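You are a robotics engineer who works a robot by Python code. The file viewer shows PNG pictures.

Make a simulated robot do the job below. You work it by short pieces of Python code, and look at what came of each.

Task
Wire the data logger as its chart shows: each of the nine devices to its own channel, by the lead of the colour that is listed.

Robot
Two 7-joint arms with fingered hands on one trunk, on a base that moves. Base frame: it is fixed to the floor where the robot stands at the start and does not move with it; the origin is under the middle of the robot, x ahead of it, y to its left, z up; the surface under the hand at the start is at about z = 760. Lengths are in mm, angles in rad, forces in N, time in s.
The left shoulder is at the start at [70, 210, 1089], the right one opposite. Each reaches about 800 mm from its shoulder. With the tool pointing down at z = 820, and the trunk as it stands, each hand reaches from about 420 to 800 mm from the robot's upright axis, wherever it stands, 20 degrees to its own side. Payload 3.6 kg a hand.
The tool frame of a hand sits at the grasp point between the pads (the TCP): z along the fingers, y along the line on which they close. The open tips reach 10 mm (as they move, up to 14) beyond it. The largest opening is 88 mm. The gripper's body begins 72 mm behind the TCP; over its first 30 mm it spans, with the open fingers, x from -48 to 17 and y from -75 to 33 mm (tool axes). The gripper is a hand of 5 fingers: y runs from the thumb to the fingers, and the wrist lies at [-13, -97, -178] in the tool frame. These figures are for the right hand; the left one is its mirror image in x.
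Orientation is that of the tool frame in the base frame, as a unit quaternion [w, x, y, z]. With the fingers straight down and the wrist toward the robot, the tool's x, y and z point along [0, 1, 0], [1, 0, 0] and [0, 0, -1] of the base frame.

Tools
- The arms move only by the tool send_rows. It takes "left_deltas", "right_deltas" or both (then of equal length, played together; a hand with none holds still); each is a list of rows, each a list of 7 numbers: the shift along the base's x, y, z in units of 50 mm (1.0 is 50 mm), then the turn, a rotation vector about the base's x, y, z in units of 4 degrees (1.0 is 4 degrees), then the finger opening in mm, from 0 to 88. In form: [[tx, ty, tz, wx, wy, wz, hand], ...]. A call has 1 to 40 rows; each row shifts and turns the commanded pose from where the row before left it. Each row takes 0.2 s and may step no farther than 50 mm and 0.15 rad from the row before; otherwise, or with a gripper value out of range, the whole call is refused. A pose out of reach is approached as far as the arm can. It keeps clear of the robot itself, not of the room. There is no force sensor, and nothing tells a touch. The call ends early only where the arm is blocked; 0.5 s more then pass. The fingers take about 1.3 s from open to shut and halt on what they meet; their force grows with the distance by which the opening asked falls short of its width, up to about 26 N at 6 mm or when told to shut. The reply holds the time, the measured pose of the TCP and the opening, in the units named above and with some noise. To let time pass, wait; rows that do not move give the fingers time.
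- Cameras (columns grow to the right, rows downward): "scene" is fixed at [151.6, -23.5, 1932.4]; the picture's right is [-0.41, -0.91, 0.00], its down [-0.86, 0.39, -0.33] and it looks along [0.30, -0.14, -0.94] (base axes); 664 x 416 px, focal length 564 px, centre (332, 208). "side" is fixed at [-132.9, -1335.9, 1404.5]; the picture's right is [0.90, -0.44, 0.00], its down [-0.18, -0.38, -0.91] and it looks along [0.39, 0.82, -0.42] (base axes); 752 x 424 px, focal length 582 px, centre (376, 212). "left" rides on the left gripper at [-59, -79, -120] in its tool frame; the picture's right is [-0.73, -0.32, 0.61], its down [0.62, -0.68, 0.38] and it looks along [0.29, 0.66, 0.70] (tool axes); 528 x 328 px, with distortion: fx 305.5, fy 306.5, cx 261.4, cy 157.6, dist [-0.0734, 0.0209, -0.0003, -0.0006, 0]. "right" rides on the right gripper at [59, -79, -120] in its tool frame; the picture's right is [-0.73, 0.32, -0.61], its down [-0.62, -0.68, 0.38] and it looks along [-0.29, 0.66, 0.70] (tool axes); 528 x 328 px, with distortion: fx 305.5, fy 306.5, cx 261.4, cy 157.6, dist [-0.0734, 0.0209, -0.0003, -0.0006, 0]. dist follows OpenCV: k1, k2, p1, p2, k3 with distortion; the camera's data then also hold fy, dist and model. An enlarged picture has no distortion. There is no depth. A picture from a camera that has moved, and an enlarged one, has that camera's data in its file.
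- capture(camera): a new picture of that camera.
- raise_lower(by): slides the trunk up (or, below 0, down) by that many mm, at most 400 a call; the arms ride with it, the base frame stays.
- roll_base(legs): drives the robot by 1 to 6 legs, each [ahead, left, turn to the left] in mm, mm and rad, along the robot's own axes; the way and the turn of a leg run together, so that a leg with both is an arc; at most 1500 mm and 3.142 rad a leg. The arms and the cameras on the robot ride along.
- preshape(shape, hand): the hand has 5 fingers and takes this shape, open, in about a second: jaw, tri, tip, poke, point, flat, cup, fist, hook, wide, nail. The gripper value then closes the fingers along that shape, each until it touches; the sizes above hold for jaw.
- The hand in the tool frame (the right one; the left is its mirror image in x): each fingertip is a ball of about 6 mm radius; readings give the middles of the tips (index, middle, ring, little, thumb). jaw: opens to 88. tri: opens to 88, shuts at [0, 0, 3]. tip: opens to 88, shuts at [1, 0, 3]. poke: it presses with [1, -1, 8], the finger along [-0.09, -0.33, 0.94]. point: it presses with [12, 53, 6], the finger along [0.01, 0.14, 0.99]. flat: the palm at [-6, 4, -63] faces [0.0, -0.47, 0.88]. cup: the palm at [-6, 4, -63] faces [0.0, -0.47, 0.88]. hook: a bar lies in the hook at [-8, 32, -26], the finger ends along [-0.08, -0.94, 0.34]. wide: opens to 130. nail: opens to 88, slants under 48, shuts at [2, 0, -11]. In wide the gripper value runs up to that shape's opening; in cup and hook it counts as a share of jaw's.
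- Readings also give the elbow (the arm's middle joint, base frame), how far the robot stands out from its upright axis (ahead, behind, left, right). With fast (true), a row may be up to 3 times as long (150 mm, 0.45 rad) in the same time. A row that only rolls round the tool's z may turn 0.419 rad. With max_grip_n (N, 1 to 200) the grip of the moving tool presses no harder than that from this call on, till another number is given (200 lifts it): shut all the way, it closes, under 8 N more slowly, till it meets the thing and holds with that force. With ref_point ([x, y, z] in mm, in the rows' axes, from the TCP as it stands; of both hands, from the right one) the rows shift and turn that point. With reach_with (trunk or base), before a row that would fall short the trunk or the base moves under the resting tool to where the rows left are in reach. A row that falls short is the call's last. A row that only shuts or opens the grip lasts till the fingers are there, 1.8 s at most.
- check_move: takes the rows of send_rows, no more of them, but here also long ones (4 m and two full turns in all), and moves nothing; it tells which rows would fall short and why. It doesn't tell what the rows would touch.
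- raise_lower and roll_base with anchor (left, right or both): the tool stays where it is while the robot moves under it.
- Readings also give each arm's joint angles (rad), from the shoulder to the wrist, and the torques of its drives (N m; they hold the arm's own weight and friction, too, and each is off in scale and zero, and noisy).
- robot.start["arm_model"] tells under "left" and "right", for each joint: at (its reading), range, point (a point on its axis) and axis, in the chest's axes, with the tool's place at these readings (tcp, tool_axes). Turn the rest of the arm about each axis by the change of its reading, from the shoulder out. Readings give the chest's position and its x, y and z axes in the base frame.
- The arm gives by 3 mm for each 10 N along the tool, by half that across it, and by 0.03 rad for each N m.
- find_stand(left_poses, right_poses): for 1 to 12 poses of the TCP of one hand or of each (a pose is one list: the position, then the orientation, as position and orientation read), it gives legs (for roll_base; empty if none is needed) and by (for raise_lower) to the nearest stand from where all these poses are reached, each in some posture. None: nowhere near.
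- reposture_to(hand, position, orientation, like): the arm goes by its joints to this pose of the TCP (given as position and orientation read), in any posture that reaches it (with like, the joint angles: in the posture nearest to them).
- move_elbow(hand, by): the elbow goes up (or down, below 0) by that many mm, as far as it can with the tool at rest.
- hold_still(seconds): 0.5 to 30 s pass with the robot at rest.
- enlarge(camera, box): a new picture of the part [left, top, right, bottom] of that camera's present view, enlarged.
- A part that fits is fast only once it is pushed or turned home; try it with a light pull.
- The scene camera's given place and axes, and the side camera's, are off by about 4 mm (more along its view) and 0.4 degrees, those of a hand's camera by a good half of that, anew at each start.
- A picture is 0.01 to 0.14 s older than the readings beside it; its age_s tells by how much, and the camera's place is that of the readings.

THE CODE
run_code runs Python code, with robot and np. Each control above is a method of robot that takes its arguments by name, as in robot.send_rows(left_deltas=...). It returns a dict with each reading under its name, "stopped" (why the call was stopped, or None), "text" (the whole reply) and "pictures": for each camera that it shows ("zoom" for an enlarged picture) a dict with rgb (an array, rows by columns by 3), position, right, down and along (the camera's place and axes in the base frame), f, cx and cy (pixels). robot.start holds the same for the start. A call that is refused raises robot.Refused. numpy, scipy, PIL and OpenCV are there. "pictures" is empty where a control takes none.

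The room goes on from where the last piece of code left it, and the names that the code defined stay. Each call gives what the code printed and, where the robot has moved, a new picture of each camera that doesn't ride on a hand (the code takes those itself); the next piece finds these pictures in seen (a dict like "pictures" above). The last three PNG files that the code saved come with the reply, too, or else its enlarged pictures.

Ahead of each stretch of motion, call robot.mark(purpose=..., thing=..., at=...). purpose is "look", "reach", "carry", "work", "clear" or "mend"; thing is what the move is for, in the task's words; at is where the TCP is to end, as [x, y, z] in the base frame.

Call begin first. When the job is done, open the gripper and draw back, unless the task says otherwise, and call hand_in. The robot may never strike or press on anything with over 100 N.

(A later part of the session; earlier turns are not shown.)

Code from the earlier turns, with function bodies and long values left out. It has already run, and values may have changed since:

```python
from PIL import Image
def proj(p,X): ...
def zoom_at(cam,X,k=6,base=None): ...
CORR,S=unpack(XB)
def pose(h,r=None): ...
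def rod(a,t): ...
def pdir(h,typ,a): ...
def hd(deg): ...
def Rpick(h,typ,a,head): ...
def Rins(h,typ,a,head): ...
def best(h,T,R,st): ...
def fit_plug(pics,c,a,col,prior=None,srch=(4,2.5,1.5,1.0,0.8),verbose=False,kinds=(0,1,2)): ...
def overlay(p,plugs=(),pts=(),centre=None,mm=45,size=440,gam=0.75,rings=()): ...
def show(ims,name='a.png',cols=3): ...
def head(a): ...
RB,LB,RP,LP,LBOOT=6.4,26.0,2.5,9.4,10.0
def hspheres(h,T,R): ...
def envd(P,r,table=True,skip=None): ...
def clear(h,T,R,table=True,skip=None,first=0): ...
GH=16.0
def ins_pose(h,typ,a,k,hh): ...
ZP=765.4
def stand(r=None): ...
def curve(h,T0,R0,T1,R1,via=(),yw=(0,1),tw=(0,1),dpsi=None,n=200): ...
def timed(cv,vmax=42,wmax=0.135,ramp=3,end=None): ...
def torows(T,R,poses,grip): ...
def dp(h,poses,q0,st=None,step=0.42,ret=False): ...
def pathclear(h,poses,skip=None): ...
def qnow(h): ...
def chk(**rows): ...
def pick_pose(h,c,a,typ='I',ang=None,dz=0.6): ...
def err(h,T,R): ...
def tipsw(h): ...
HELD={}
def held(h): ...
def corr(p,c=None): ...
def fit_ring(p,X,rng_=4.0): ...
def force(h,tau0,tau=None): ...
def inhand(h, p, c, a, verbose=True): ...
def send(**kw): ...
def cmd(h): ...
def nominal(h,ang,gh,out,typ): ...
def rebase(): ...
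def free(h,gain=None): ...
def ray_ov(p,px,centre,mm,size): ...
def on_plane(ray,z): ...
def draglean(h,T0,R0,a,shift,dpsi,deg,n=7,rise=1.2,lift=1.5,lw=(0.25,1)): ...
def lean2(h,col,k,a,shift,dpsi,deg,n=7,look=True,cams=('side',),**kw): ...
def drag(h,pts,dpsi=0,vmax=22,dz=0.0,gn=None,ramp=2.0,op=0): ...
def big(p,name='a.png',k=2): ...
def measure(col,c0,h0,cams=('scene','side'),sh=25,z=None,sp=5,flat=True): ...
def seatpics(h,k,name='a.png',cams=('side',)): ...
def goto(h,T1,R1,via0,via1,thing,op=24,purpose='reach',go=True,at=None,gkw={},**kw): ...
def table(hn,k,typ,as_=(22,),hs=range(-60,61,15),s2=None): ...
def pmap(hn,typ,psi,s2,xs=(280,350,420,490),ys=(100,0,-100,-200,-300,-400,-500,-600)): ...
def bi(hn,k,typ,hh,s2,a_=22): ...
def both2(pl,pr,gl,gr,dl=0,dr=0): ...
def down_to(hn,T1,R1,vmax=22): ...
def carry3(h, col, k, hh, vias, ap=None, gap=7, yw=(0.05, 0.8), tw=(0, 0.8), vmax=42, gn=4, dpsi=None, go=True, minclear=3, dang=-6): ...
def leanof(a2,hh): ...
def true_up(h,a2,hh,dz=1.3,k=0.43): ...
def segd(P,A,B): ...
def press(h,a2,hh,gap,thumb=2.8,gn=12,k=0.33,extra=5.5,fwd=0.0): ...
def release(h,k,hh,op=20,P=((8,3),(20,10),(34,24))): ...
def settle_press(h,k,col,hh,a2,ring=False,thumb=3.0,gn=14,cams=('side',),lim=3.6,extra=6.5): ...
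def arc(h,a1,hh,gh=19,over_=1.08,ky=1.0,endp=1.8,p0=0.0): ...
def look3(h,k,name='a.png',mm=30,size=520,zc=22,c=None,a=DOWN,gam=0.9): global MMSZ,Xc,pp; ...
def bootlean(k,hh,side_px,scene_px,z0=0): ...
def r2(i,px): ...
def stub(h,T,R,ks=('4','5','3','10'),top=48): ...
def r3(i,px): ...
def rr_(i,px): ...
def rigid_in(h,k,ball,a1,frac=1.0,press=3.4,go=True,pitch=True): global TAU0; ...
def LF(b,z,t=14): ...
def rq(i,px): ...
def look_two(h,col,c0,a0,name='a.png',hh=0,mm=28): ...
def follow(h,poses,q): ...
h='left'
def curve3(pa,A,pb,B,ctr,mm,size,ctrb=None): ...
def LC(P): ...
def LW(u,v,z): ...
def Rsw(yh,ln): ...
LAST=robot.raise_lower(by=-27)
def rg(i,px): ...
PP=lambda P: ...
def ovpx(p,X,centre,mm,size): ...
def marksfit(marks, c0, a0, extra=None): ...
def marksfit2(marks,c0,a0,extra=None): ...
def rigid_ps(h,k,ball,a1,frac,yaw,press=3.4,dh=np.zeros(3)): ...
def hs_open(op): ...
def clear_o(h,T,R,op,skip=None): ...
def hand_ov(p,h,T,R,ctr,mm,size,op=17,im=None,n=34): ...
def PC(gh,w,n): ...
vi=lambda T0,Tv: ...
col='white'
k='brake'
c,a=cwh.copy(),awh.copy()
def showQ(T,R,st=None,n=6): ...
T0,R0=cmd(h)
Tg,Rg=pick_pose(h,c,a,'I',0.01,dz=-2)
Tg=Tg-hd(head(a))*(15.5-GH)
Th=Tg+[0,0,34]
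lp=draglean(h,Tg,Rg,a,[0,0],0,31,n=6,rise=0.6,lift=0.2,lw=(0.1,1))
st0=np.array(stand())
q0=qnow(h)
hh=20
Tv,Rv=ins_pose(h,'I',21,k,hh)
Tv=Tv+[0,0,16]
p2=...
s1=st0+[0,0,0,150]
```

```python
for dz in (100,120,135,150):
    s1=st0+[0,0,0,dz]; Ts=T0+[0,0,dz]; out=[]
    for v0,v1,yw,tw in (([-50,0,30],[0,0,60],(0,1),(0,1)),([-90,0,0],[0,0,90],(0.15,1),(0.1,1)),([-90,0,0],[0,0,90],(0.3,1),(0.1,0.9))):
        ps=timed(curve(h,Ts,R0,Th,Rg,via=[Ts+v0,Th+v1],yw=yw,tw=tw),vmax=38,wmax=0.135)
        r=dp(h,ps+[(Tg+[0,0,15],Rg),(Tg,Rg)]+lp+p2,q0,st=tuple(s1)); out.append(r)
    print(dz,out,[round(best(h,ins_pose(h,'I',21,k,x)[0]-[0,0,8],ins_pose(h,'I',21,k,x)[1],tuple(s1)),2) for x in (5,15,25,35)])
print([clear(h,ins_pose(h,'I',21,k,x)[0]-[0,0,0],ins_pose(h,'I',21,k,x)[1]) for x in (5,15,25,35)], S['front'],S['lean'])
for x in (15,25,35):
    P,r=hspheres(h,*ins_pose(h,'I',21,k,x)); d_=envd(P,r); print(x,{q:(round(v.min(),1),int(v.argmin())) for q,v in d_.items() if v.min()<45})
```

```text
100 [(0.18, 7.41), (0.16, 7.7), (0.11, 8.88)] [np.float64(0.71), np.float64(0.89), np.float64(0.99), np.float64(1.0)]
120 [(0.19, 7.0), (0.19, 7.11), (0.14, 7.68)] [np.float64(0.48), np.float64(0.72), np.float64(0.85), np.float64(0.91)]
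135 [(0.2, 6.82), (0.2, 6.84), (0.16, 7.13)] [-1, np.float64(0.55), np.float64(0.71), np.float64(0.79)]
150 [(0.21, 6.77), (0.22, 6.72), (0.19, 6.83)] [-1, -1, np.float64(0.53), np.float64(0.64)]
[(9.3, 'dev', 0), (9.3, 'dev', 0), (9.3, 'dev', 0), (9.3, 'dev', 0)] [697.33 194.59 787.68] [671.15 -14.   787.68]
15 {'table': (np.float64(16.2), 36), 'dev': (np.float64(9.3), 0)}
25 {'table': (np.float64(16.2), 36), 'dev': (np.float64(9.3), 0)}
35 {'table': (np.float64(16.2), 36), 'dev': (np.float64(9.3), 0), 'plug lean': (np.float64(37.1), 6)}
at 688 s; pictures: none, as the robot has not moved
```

```python
robot.mark(purpose='reach',thing='white plug',at=c.round(0).tolist())
r=robot.raise_lower(by=115); LAST=r if 'left_position' in r else LAST
print(r['stopped'],pose(h)[0],pose('right')[0],stand()); rebase(); hh=25; T0,R0=cmd(h)
for v0,v1,yw,tw in (([-50,0,10],[0,0,60],(0,1),(0,1)),([-90,0,0],[0,0,90],(0.15,1),(0.1,1))):
    ps=timed(curve(h,T0,R0,Th,Rg,via=[T0+v0,Th+v1],yw=yw,tw=tw),vmax=38,wmax=0.135); s=chk(**{h+'_deltas':torows(T0,R0,ps+[(Tg+[0,0,15],Rg),(Tg,Rg)]+lp,18)}); print(len(ps),dp(h,ps,qnow(h)),pathclear(h,ps),s)
```

```text
None [ 581.7 -128.   993. ] [ 205.7 -795.1  997.4] (np.float64(112.1), np.float64(-225.8), np.float64(-0.11334039200972253), np.float64(1338.5))
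20 (0.23, 3.28) (32.3, 'table', 7, 19) every row is in reach
22 (0.19, 3.67) (32.3, 'table', 7, 21) every row is in reach
at 690 s; pictures: scene, side
```

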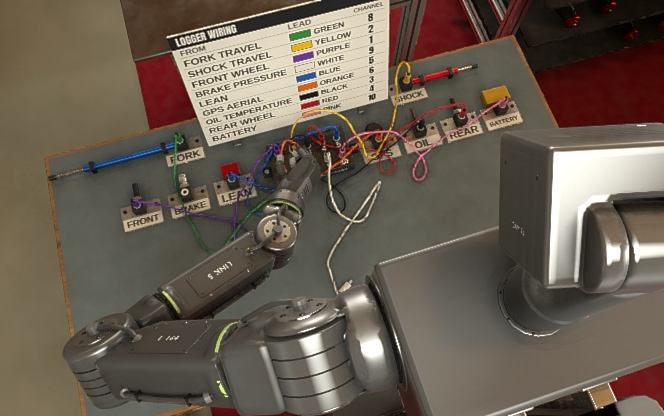

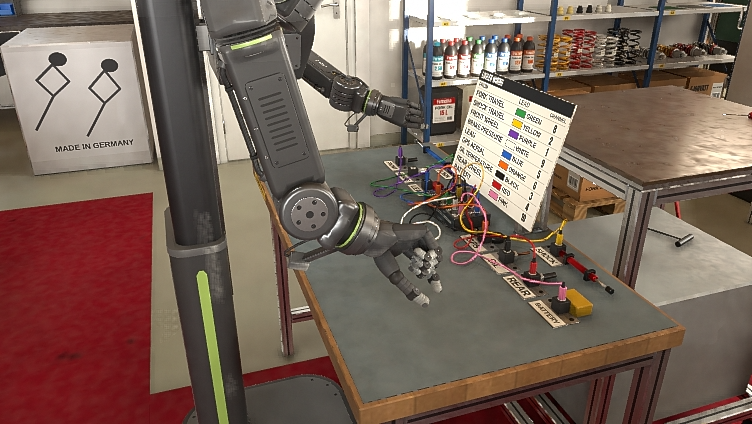

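```python
Xw=S[k]+[-5,5,5]; pw=[zoom_at('side',Xw,7),zoom_at('scene',Xw,5)]; Tv,Rv=ins_pose(h,'I',21,k,hh)
ims=[hand_ov(p,h,Tv,Rv,Xw,60,800,op=13,n=12,im=overlay(p,[],centre=Xw,mm=60,size=800,gam=0.8,rings=[S[k]])) for p in pw]
Image.fromarray(np.hstack(ims)).save('a.png')
```

```text
at 690 s; pictures: a.png
```

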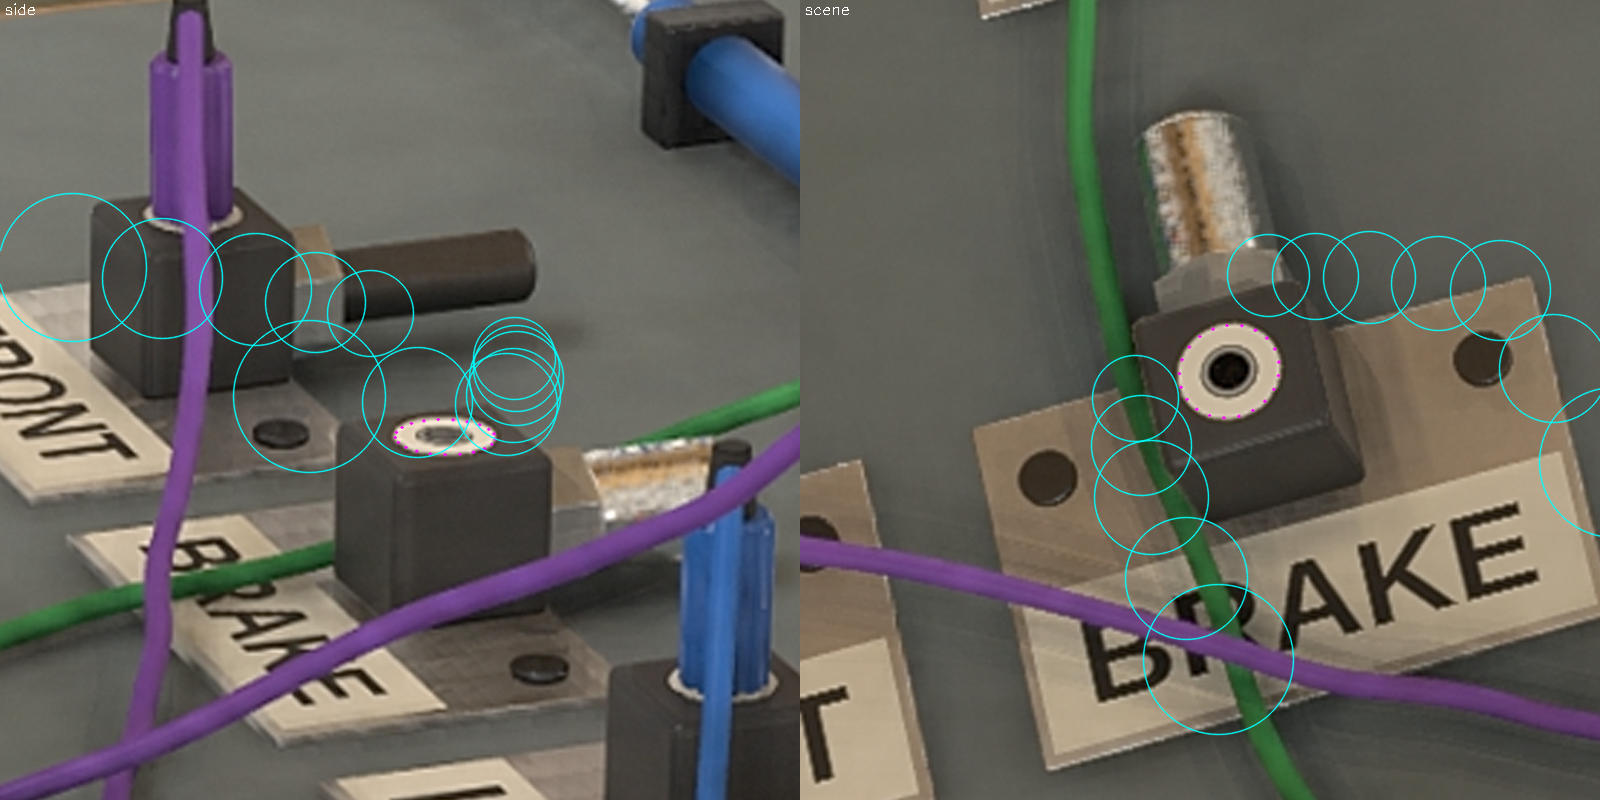

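```python
ps=timed(curve(h,T0,R0,Th,Rg,via=[T0+[-50,0,10],Th+[0,0,60]]),vmax=38,wmax=0.135); rows=torows(T0,R0,ps,18); s=chk(**{h+'_deltas':rows}); assert s.endswith('every row is in reach')
robot.mark(purpose='reach',thing='white plug',at=Tg.round(0).tolist())
send(**{h+'_deltas':rows}); err(h,*ps[-1]); free(h)
Xc=c.copy(); pp=[zoom_at(h,Xc,2.5),zoom_at('side',Xc,7),zoom_at('scene',Xc,6)]; MMSZ=(40,640)
show([overlay(p,[(c,a)],pts=tipsw(h),centre=Xc,mm=40,size=640,gam=0.9) for p in pp],'a.png')
```

```text
left t=695.5 pos err [-1.79  1.02  0.81] rot err deg [0.29 0.23 0.09] open 18.2 q [-0.61  0.13 -0.57  1.92 -0.88 -1.14  1.36] m=0.28 chest z 1339.7
reading - commanded [-1.79  1.02  0.81] [0.29 0.23 0.09]
at 695 s; pictures: scene, side, a.png
```

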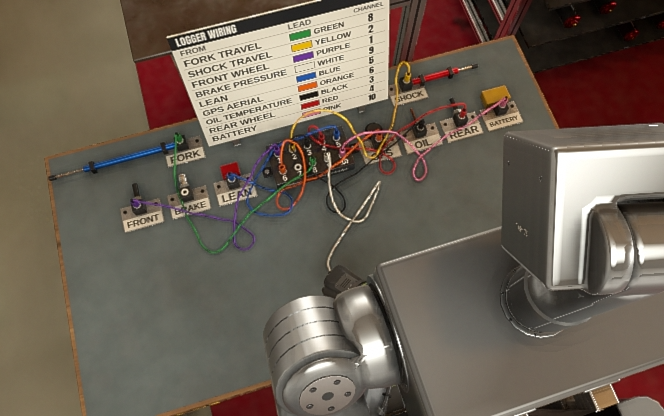

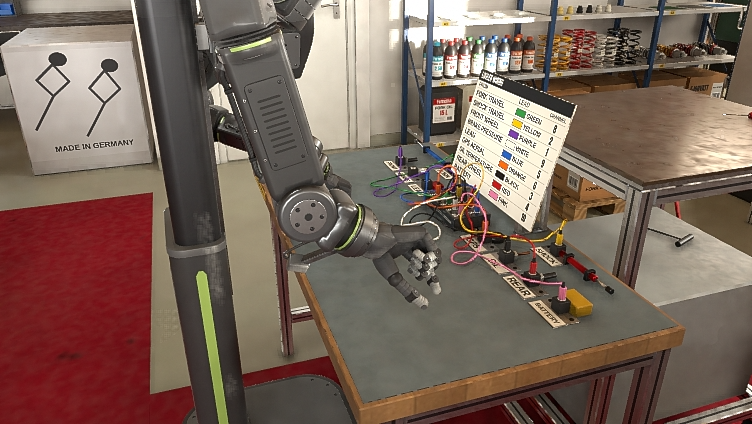

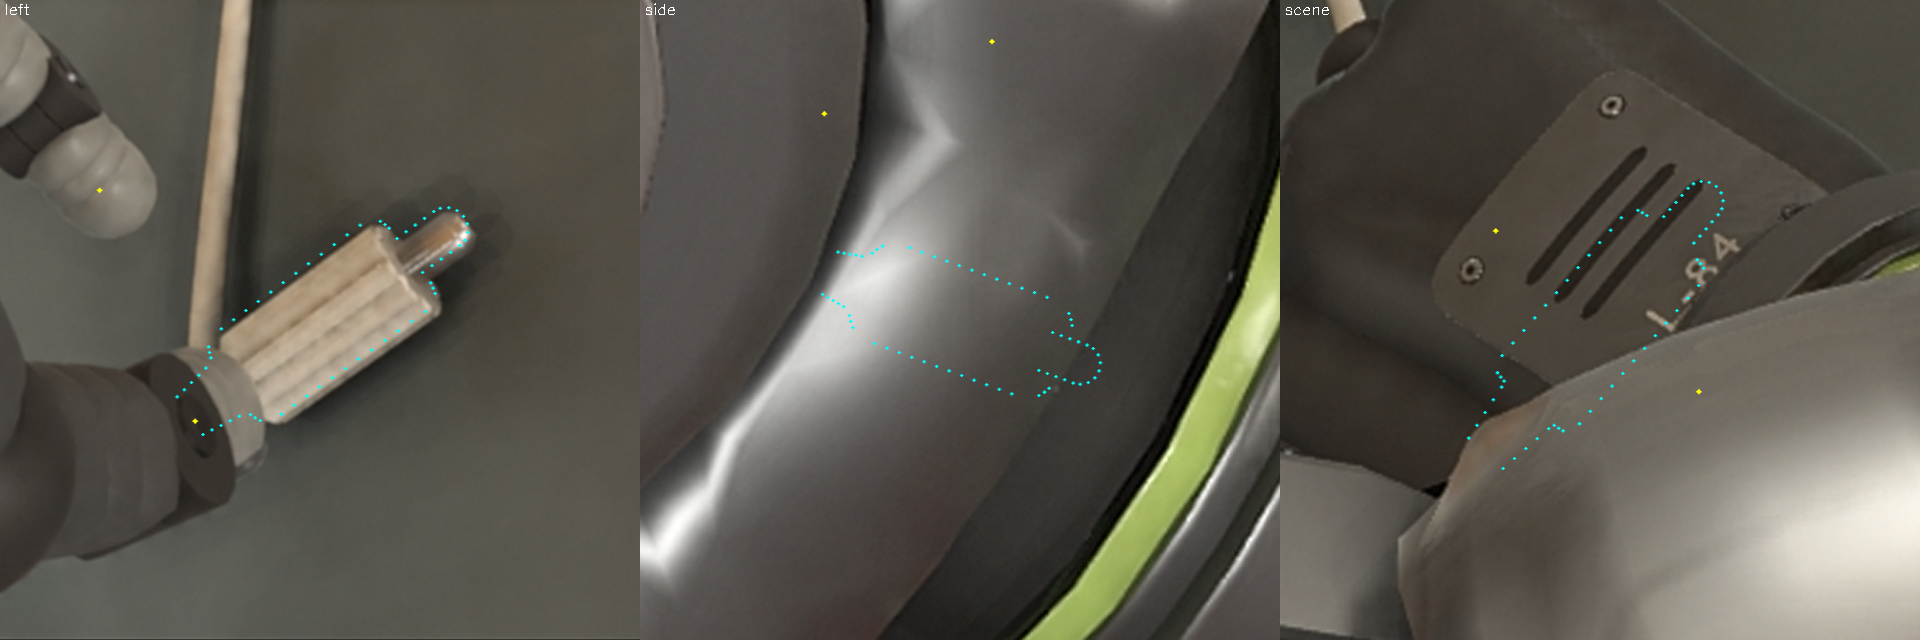

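```python
def onz(p,px,z):
    o,v=ray_ov(p,px,Xc,*MMSZ)[:2]; return o+v*((z-o[2])/v[2])
bl=onz(pp[0],[452,233],ZP); off=bl-(c+a*19.9); T,R=pose(h); T0,R0=cmd(h); f=np.array(LAST[h+'_fingertips']); print(off,f[0],f[4],T-T0)
cc=c+off*[1,1,0]+(T0-T)*[1,1,0]*0.8   # plug in the commanded frame
yv=np.cross([0,0,1],a); Rg=Rpick(h,'I',0.01,head(a)); print(Rg[:,1],yv)
idx=cc-a*(15.3-13)+yv*14.3; Tg=idx-Rg@np.array([-0.3,f[0][1],3.4]); Tg[2]=ZP+3.4-1.6; print(Tg,Tg-T0)
ps=[(T0+(Tg-T0)*[s1_,s1_,s2_],Rg) for s1_,s2_ in ((0.5,0.25),(0.9,0.6),(1,0.87),(1,1))]; TAU0=LAST[h+'_joint torques']
send(**{h+'_deltas':torows(T0,R0,ps,18)},max_grip_n=4); err(h,Tg,Rg); print('F',force(h,TAU0),LAST[h+'_fingertips'][0],LAST[h+'_fingertips'][4])
pp=[zoom_at(h,Xc,2.5)]; show([overlay(p,[(c,a)],pts=tipsw(h),centre=Xc,mm=40,size=640,gam=0.9) for p in pp],'a.png')
```

```text
Traceback (most recent call last):
  File "code205", line 2, in ray_ov
    q=corr(p); s=q['f']/((centre-q['position'])@q['along']); uv=proj(q,centre); k=size/(2*mm*s); u=(np.array(px,float)-size/2)/k+uv
  File "code39", line 4, in corr
    q=_corr0(p,c)
  File "code7", line 11, in corr
    R=orth(camR(p)); q=dict(p)
  File "code5", line 4, in orth
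    u,s,vt=np.linalg.svd(M); return u@vt
           ~~~~~~~~~~~~~^^^
RecursionError: maximum recursion depth exceeded
at 695 s; pictures: none, as the robot has not moved
```

```python
print([n for n in ('ray','rayof','pxray') if n in globals()])
def onz(q,uv,z):
    uv=np.asarray(uv,float); v=np.array(q['along'])+np.array(q['right'])*(uv[0]-q['cx'])/q['f']+np.array(q['down'])*(uv[1]-q['cy'])/q.get('fy',q['f']); o=np.array(q['position']); return o+v*(z-o[2])/v[2]
for p in pp:
    q=corr(p); X=c+[5,-7,0]; print(onz(q,proj(q,X),X[2])-X)
```

```text
['ray']
[0. 0. 0.]
[0. 0. 0.]
[ 0.  0. -0.]
at 695 s; pictures: none, as the robot has not moved
```

```python
bl=on_plane(ray_ov(pp[0],[452,233],Xc,*MMSZ),ZP); off=bl-(c+a*19.9); T,R=pose(h); T0,R0=cmd(h); f=np.array(LAST[h+'_fingertips']); print(off,f[0],f[4],T-T0)
assert np.linalg.norm(off)<3
cc=c+off*[1,1,0]+(T0-T)*[1,1,0]*0.8   # plug in the commanded frame
yv=np.cross([0,0,1],a); Rg=Rpick(h,'I',0.01,head(a)); print(Rg[:,1],yv)
idx=cc-a*(15.3-13)+yv*14.3; Tg=idx-Rg@np.array([-0.3,f[0][1],3.4]); Tg[2]=ZP+3.4-1.6; print(Tg,Tg-T0); assert np.linalg.norm((Tg-T0)[:2])<7
ps=[(T0+(Tg-T0)*[s1_,s1_,s2_],Rg) for s1_,s2_ in ((0.5,0.25),(0.9,0.6),(1,0.87),(1,1))]; TAU0=LAST[h+'_joint torques']
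send(**{h+'_deltas':torows(T0,R0,ps,18)},max_grip_n=4); err(h,Tg,Rg); print('F',force(h,TAU0),LAST[h+'_fingertips'][0],LAST[h+'_fingertips'][4])
pp=[zoom_at(h,Xc,2.5)]; show([overlay(p,[(c,a)],pts=tipsw(h),centre=Xc,mm=40,size=640,gam=0.9) for p in pp],'a.png')
```

```text
[-0.73 -0.6  -0.12] [ 0.8 14.7  4.1] [  0.1 -17.    2.1] [-0.89  0.51  0.41]
[ 0.9   0.43 -0.  ] [ 0.9   0.43 -0.  ]
[ 352.26 -141.45  768.29] [  0.87  -1.74 -34.01]
left t=696.8 pos err [-0.26 -1.95  2.51] rot err deg [ 0.26 -0.02  0.09] open 18.2 q [-0.53  0.16 -0.63  1.78 -0.88 -1.13  1.5 ] m=0.29 chest z 1339.2
F [ 0.2  -0.56 -6.4 ] [0.2, 14.2, 2.8] [0.1, -17.0, 2.1]
at 697 s; pictures: scene, side, a.png
```

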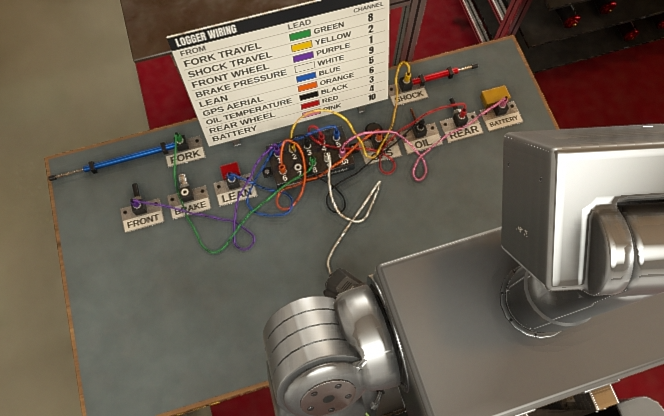

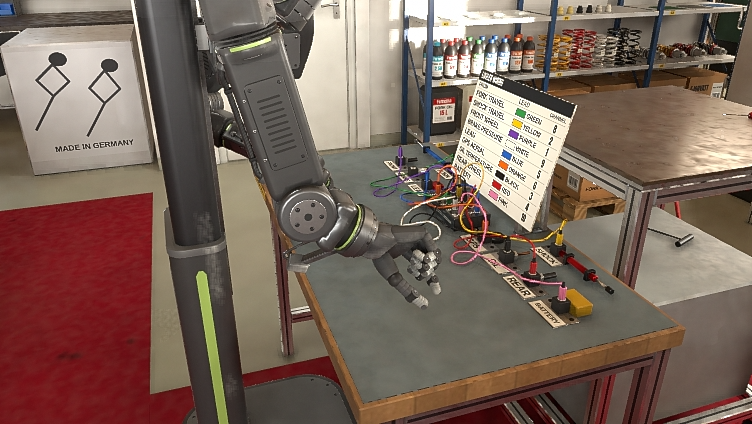

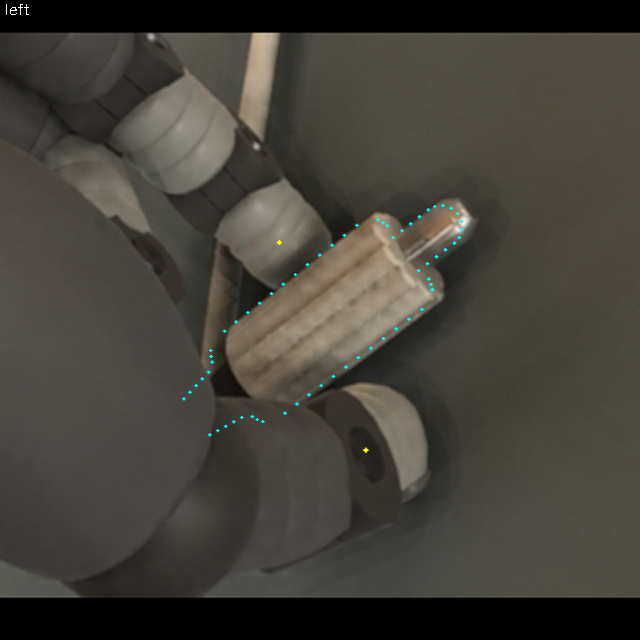

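```python
T0,R0=cmd(h); send(**{h+'_deltas':torows(T0,R0,[(T0+[0,0,0.5],R0),(T0+[0,0,0.5],R0)],0)},max_grip_n=4); print(LAST[h+'_fingertips'][0],LAST[h+'_fingertips'][4],pose(h)[0]-cmd(h)[0],force(h,TAU0))
pp=[zoom_at(h,Xc,2.5)]; show([overlay(p,[(c,a)],pts=tipsw(h),centre=Xc,mm=30,size=640,gam=0.9) for p in pp],'a.png')
T0,R0=cmd(h)
for dps in (-45,-60,-75):
    sh=(20.7*(hd(head(a)+dps)-a)+hd(172)*6)[:2]; lp=draglean(h,T0,R0,a,sh,dps,31,n=11,rise=1.0,lift=0.6,lw=(0.35,1)); rows=torows(T0,R0,lp,0)
    print(dps,sh,max(np.linalg.norm(r_[3:6])*np.radians(4) for r_ in rows),dp(h,lp,qnow(h)),follow(h,lp,qnow(h))[:2],chk(**{h+'_deltas':rows}))
```

```text
[-0.7, 9.8, 3.5] [-0.1, -12.5, 2.1] [ 0.04 -0.05  2.51] [-0.17 -0.81 -6.46]
-45 [-21.77   0.08] 0.13522739781931983 (0.53, 0.84) (array([-0.37,  0.76, -0.83,  1.76, -0.27, -0.16,  1.33]), np.float64(0.304886732818735)) every row is in reach
-60 [-26.57   2.56] 0.1667507176955721 (0.47, 1.04) (array([-0.05,  0.89, -1.19,  1.73,  0.05, -0.07,  1.08]), np.float64(0.3129639487086562)) every row is in reach
-75 [-30.57   6.19] 0.2007392397436257 (0.45, 1.68) (array([ 0.41,  0.91, -1.72,  1.68,  0.4 ,  0.04,  0.81]), np.float64(0.32114524284613655)) every row is in reach
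at 698 s; pictures: scene, side, a.png
```

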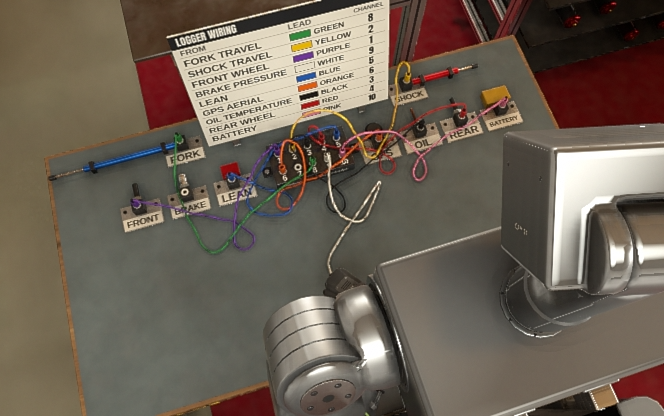

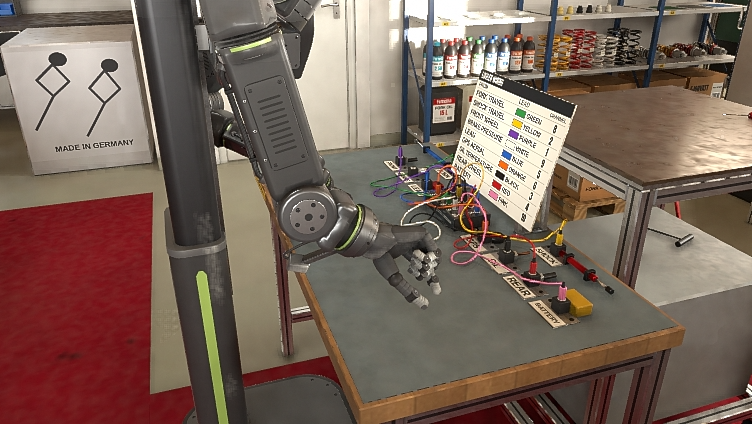

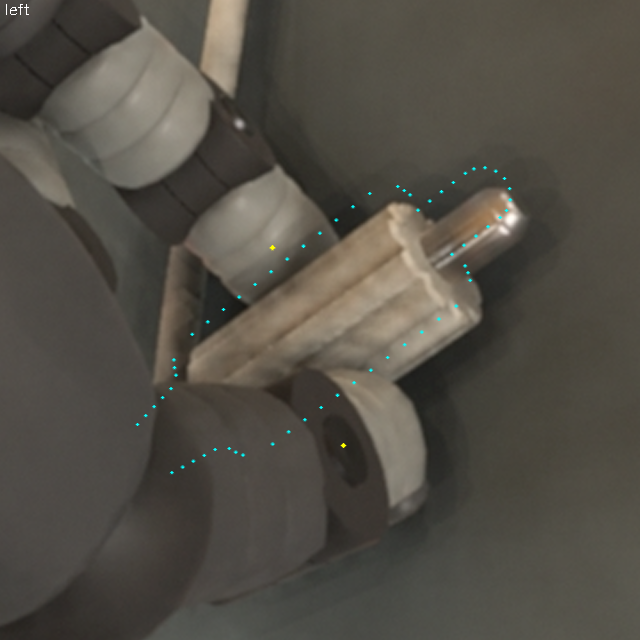

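```python
dps=-55; sh=(20.7*(hd(head(a)+dps)-a)+hd(172)*6)[:2]; nominal(h,0.01,14.5,0,'I')
lean2(h,col,k,a,sh,dps,31,n=12,rise=1.4,lift=1.2,lw=(0.35,1),look=False)
nominal(h,31,14.5,0.3,'I'); c0,a0=held(h); Xc=c0.copy(); pp=[zoom_at(h,Xc,2.5),zoom_at('side',Xc,7),zoom_at('scene',Xc,6)]; MMSZ=(32,640)
show([overlay(p,[(c0,a0)],pts=tipsw(h),centre=Xc,mm=32,size=640,gam=0.9) for p in pp],'a.png')
```

```text
left t=700.6 pos err [ 0.64 -0.29  2.95] rot err deg [ 0.39 -0.04  0.25] open 5.9 q [-0.18  0.85 -1.05  1.74 -0.12 -0.11  1.22] m=0.77 chest z 1338.3
F [ 2.08 11.34 11.35] [-0.8, 9.7, 4.3] [-0.1, -10.4, 2.3]
at 701 s; pictures: scene, side, a.png
```

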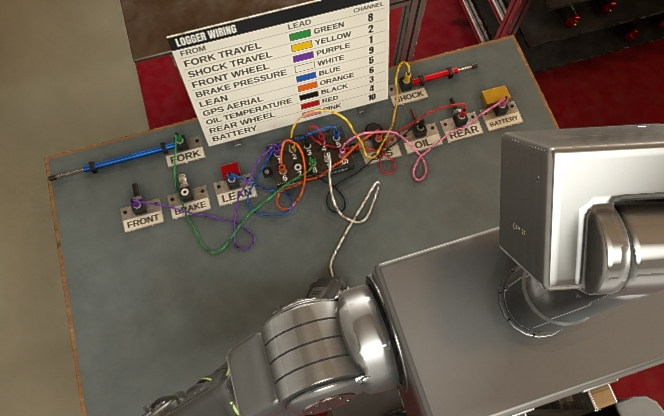

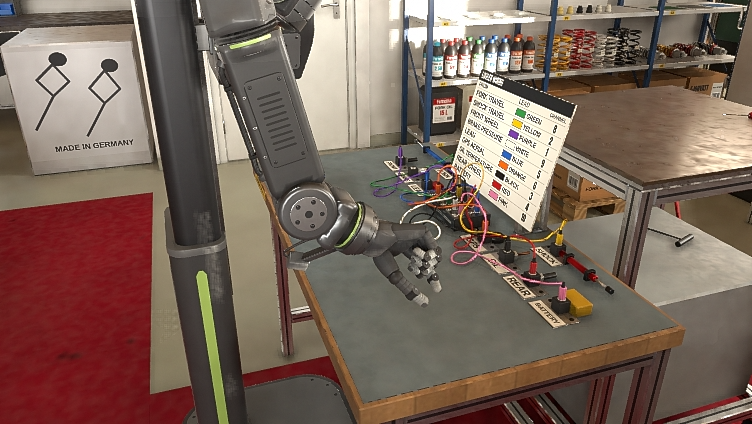

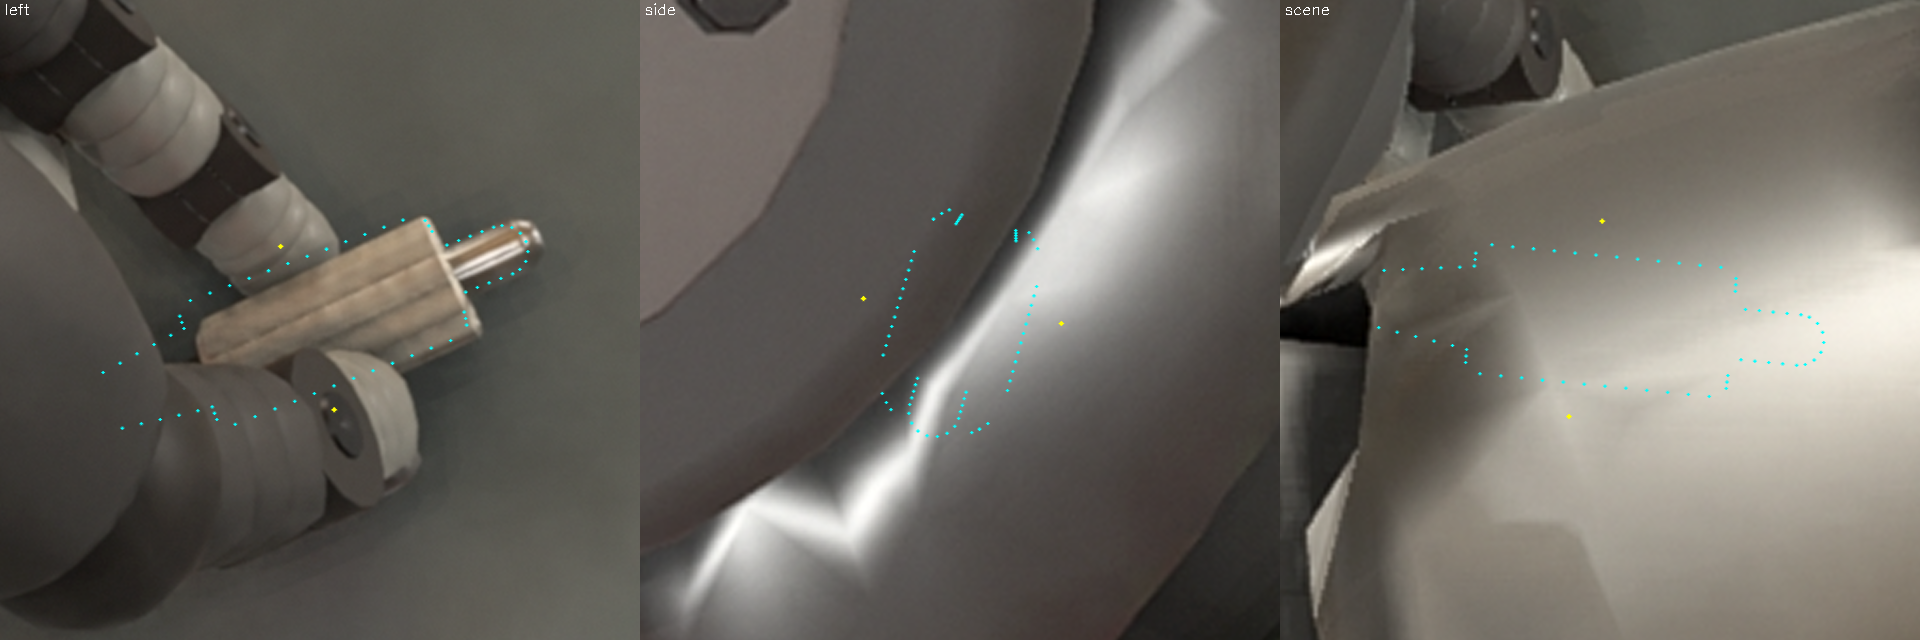

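```python
T,R=pose(h); f=np.array(LAST[h+'_fingertips']); m=T+R@((f[0]+f[4])/2); y=R[:,1]
def pr(c2,a2):
    G=c2-a2*((c2-m)@a2); return [((G-m)@y)/0.7,(a2@y)/0.06]
c1,a1=marksfit2([(0,19.9,(518,245),1.5),(0,13,(451,277),2),(0,-13,(218,376),4)],c0,a0,extra=pr)
c1,a1,info=fit_plug(pp[:1],c1,a1,col,prior=pr,srch=(1.5,1.0,0.8)); print(c1,a1,info); ct,at,out,dh3=inhand(h,pp[0],c1,a1); print('skew',np.degrees(np.arcsin(at[1])))
show([overlay(pp[0],[(c1,a1)],pts=tipsw(h),centre=Xc,mm=32,size=640,gam=0.9)],'a.png')
```

```text
res [-0.9  0.9  1.2 -1.4 -0.   0.4 -0.4 -0.9]
[ 326.08 -142.83  767.03] [-0.51 -0.84  0.19] [29]
in hand: outward 3.2, pinch above front 15.6, angle 19.5, tips apart 20.2, reading error [ 0.08 -0.07 -0.18]
skew -2.1274614828950726
at 701 s; pictures: a.png
```

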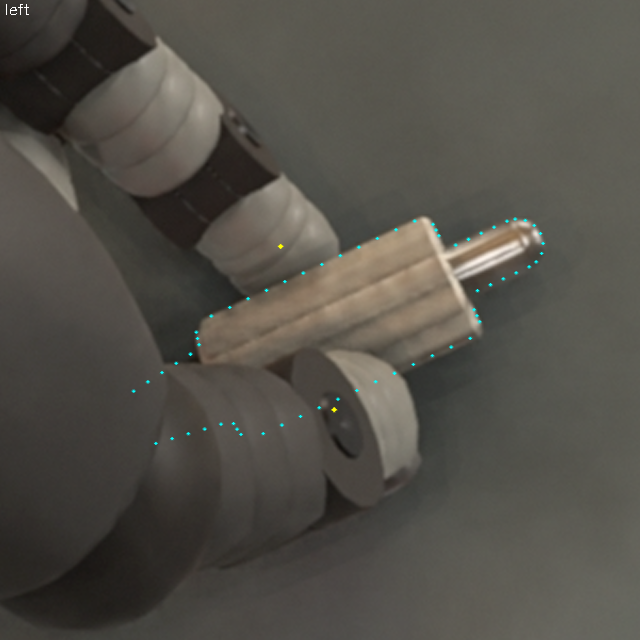

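```python
print(m); T0,R0=cmd(h); TAU0=LAST[h+'_joint torques']
send(**{h+'_deltas':torows(T0,R0,[(T0+[0,0,-2.0],R0),(T0+[0,0,-4.2],R0),(T0+[0,0,-5.0],R0)],0)},max_grip_n=1.8); print('F',force(h,TAU0),LAST[h+'_fingertips'][0],LAST[h+'_fingertips'][4],pose(h)[0]-cmd(h)[0],pose(h)[0])
pp=[zoom_at(h,Xc,2.5)]; T,R=pose(h); f=np.array(LAST[h+'_fingertips']); m=T+R@((f[0]+f[4])/2); y=R[:,1]; print(m)
nominal(h,30,15.3,0.3,'I'); c0,a0=held(h); c1,a1,info=fit_plug(pp[:1],c0,a0,col,prior=pr,srch=(2.5,1.5,1.0,0.8)); print(c1,a1,info); ct,at,out,dh3=inhand(h,pp[0],c1,a1); print('skew',np.degrees(np.arcsin(at[1])))
show([overlay(pp[0],[(c1,a1)],pts=tipsw(h),centre=Xc,mm=32,size=640,gam=0.9)],'a.png')
```

```text
[ 327.67 -140.03  769.89]
F [ 0.09 -2.28 -8.42] [-0.8, 9.7, 4.3] [-1.6, -11.4, 3.4] [-0.36  0.21  6.25] [ 328.  -137.9  770.8]
[ 325.77 -140.09  768.11]
[ 324.7  -141.84  766.18] [-0.53 -0.85 -0.02] [33]
in hand: outward 1.9, pinch above front 15.1, angle 31.9, tips apart 21.1, reading error [ 0.01 -0.01 -0.02]
skew -2.1259268350878284
at 702 s; pictures: scene, side, a.png
```

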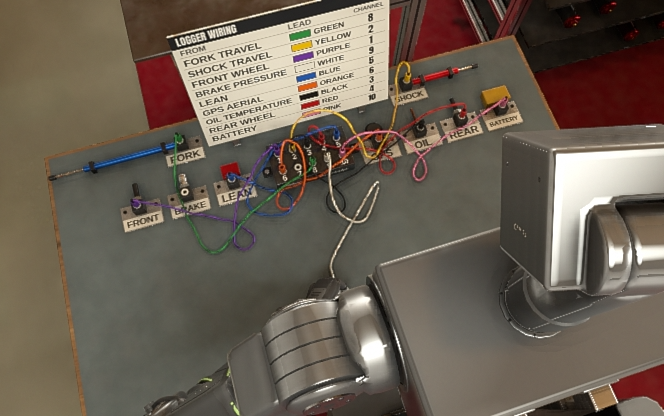

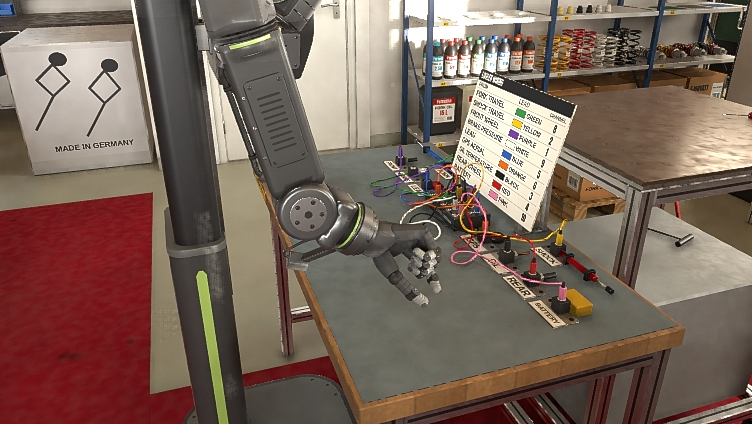

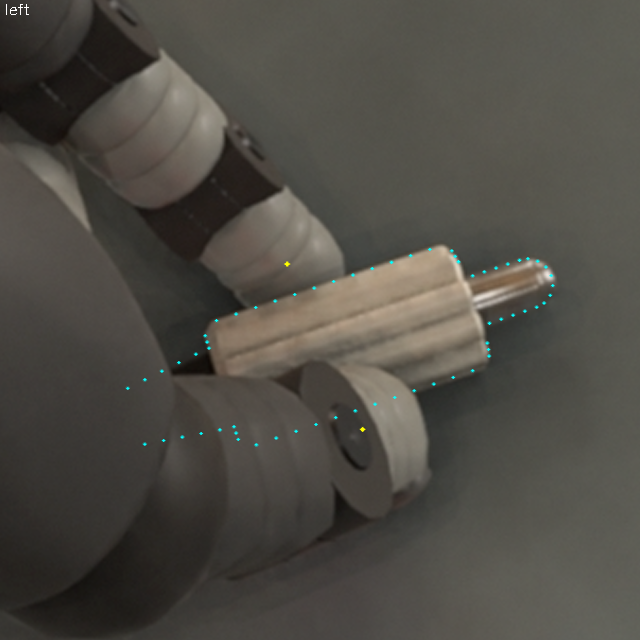

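```python
HELD[h]=(ct,at); T0,R0=cmd(h); f=np.array(LAST[h+'_fingertips']); m=(f[0]+f[4])/2
for hh_ in (18,28):
  Rv=Rins(h,'I',22,hh_); p_,_=pdir(h,'I',26); Tv=S[k]+[0,0,8]-Rv@(m+p_*(15.1+LP)); print(hh_,clear(h,Tv-[0,0,18],Rv),best(h,Tv-[0,0,24],Rv,stand()))
  for v0 in ([20,90,130],[70,70,130]):
    for yw,tw in (((0.05,0.8),(0.0,0.8)),((0.05,0.6),(0.2,0.85))):
        ps=timed(curve(h,T0,R0,Tv,Rv,via=[T0+v0,Tv+[-60,10,110]],yw=yw,tw=tw),vmax=40,wmax=0.145,ramp=2.5); r=dp(h,ps,qnow(h),ret=True); fq=follow(h,ps,qnow(h))
        print('  ',v0,yw,tw,len(ps),r[0],r[1][-1,:7].round(2) if r[0]!=-1 else r,fq[0].round(2),round(fq[1],2),pathclear(h,ps[2:]),chk(**{h+'_deltas':torows(T0,R0,ps,0)+[[0,0,-0.5,0,0,0,0]]}))
```

```text
18 (8.7, 'dev', 0) 0.8458091127922756
   [20, 90, 130] (0.05, 0.8) (0.0, 0.8) 19 (0.32, 2.28) [ 0.48  0.86 -1.41  1.05 -1.83 -0.62  1.75] [ 0.36  0.83 -1.18  1.05 -2.02 -0.54  1.8 ] 0.32 (26.7, 'dev', 0, 16) every row is in reach
   [20, 90, 130] (0.05, 0.6) (0.2, 0.85) 20 -1 (-1, 6) [ 0.77  0.83 -1.99  1.05 -1.47 -0.83  1.72] 0.09 (26.7, 'dev', 0, 17) every row is in reach
   [70, 70, 130] (0.05, 0.8) (0.0, 0.8) 19 (0.36, 2.19) [ 0.48  0.86 -1.41  1.05 -1.83 -0.62  1.75] [ 0.4   0.84 -1.25  1.05 -1.96 -0.57  1.78] 0.36 (26.7, 'dev', 0, 16) every row is in reach
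   [70, 70, 130] (0.05, 0.6) (0.2, 0.85) 20 -1 (-1, 3) [ 0.74  0.84 -1.91  1.05 -1.51 -0.8   1.72] 0.1 (26.7, 'dev', 0, 17) every row is in reach
28 (8.7, 'dev', 0) 0.9414111928731204
   [20, 90, 130] (0.05, 0.8) (0.0, 0.8) 18 (0.32, 2.01) [ 0.37  0.82 -1.22  1.13 -1.53 -0.58  1.4 ] [ 0.3   0.79 -1.08  1.13 -1.62 -0.53  1.4 ] 0.32 (26.7, 'dev', 0, 15) every row is in reach
   [20, 90, 130] (0.05, 0.6) (0.2, 0.85) 20 -1 (-1, 3) [ 0.81  0.8  -2.04  1.13 -1.13 -0.89  1.51] 0.25 (26.7, 'dev', 0, 17) every row is in reach
   [70, 70, 130] (0.05, 0.8) (0.0, 0.8) 18 (0.35, 1.97) [ 0.32  0.8  -1.12  1.13 -1.59 -0.55  1.4 ] [ 0.35  0.81 -1.17  1.13 -1.56 -0.57  1.4 ] 0.35 (26.7, 'dev', 0, 15) every row is in reach
   [70, 70, 130] (0.05, 0.6) (0.2, 0.85) 20 -1 (-1, 3) [ 0.81  0.8  -2.03  1.13 -1.13 -0.89  1.51] 0.23 (26.7, 'dev', 0, 17) every row is in reach
at 702 s; pictures: scene, side
```

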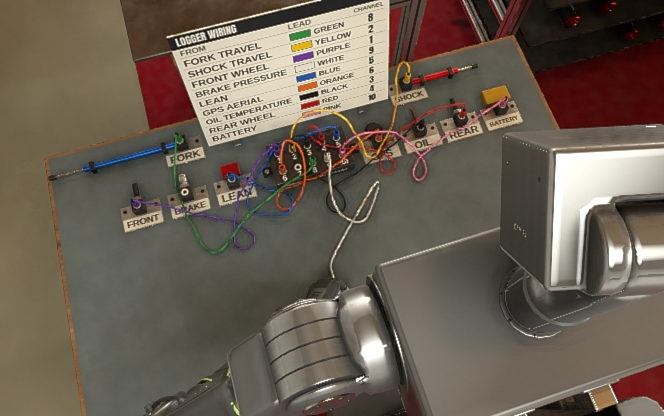

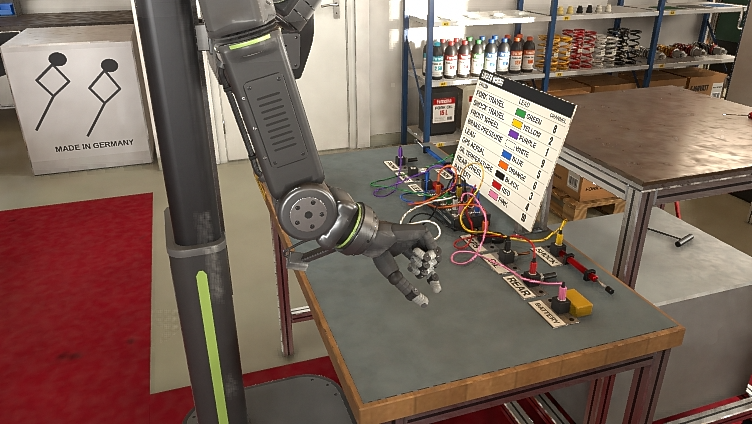

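```python
hh=22
ok=carry3(h,col,k,hh,lambda T0,Tv:[T0+[45,85,130],Tv+[-60,10,110]],ap=22,dang=-5,gap=8,gn=4.5,yw=(0.05,0.8),tw=(0.0,0.8),vmax=40)
print(LAST[h+'_fingertips'][0],LAST[h+'_fingertips'][4])
c0,a0=held(h); Xc=S[k]+[0,0,22]; pp=[zoom_at(h,Xc,2.5),zoom_at('side',Xc,8),zoom_at('scene',Xc,8)]; MMSZ=(32,640)
show([overlay(p,[(c0,a0)],pts=tipsw(h),centre=Xc,mm=32,size=640,gam=0.9,rings=[S[k]]) for p in pp],'a.png')
```

```text
19 (26.7, 'dev', 0, 16) every row is in reach
left t=706.6 pos err [ 0.74  0.16 -1.42] rot err deg [-0.26  0.05  0.23] open 2.5 q [ 0.36  0.82 -1.19  1.07 -1.84 -0.55  1.65] m=0.86 chest z 1338.6
reading - commanded [ 0.74  0.16 -1.42] [-0.26  0.05  0.23]
[-0.8, 9.7, 4.3] [-0.2, -11.4, 3.1]
at 707 s; pictures: scene, side, a.png
```

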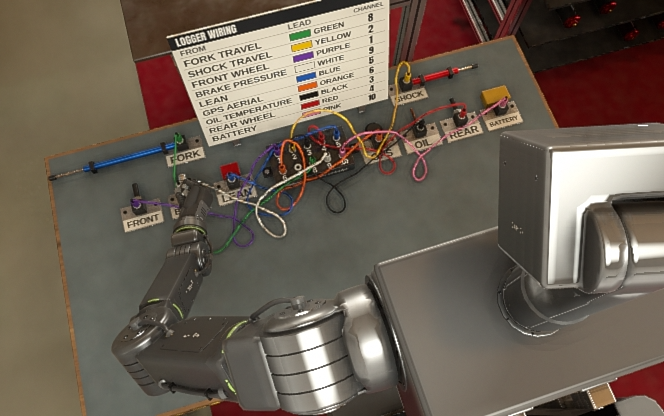

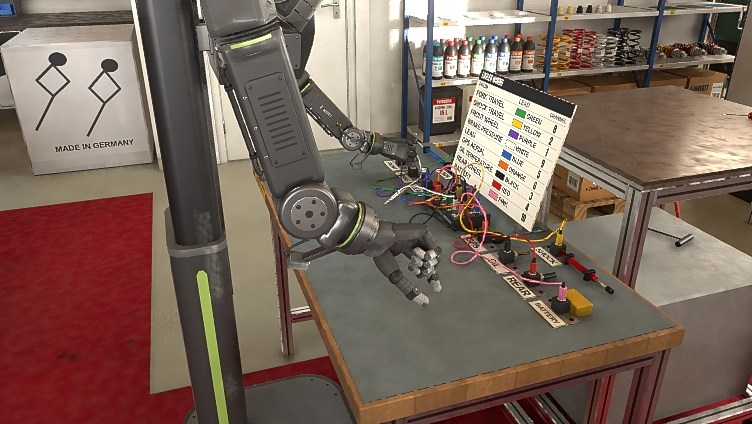

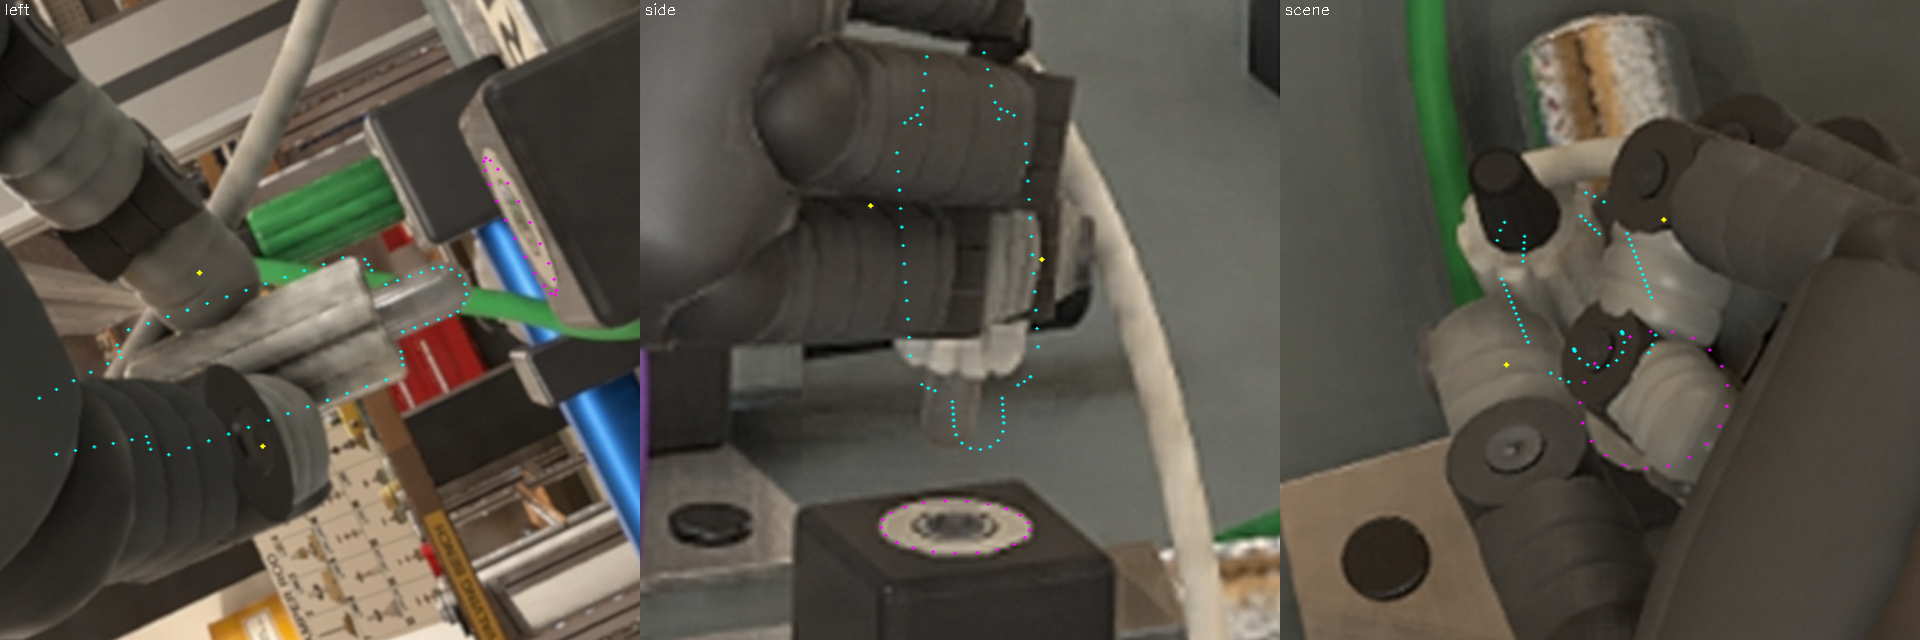

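```python
rr=fit_ring(pp[0],S[k],3.0); print(rr,pp[0].get('dpos'))
if rr[1]<0.7: pp[0].pop('dpos',None)
c1,a1=marksfit2([(0,19.9,(442,293),3),(0,13,(380,315),5),(1,19.9,(308,420),2),(1,13,(321,352),3),(2,-23,(217,172),2)],c0,a0)
print('tip',c1+a1*22.4-S[k],leanof(a1,hh)); ct,at,out,dh3=inhand(h,pp[0],c1,a1); print('skew',np.degrees(np.arcsin(at[1])))
show([overlay(p,[(c1,a1)],pts=tipsw(h),centre=Xc,mm=32,size=640,gam=0.9,rings=[S[k]]) for p in pp],'a.png')
```

```text
(array([-0.06, -0.9 ]), 0.95) [0.27 0.79 0.33]
res [-1.1  0.8 -0.9  1.6  0.8  0.6 -1.2  1.5  0.  -0.2]
tip [0.44 2.84 7.75] [ 3.54 -3.85]
in hand: outward 4.2, pinch above front 14.7, angle 18.6, tips apart 21.1, reading error [-0.38  0.87  0.31]
skew -4.091052160454219
at 707 s; pictures: a.png
```

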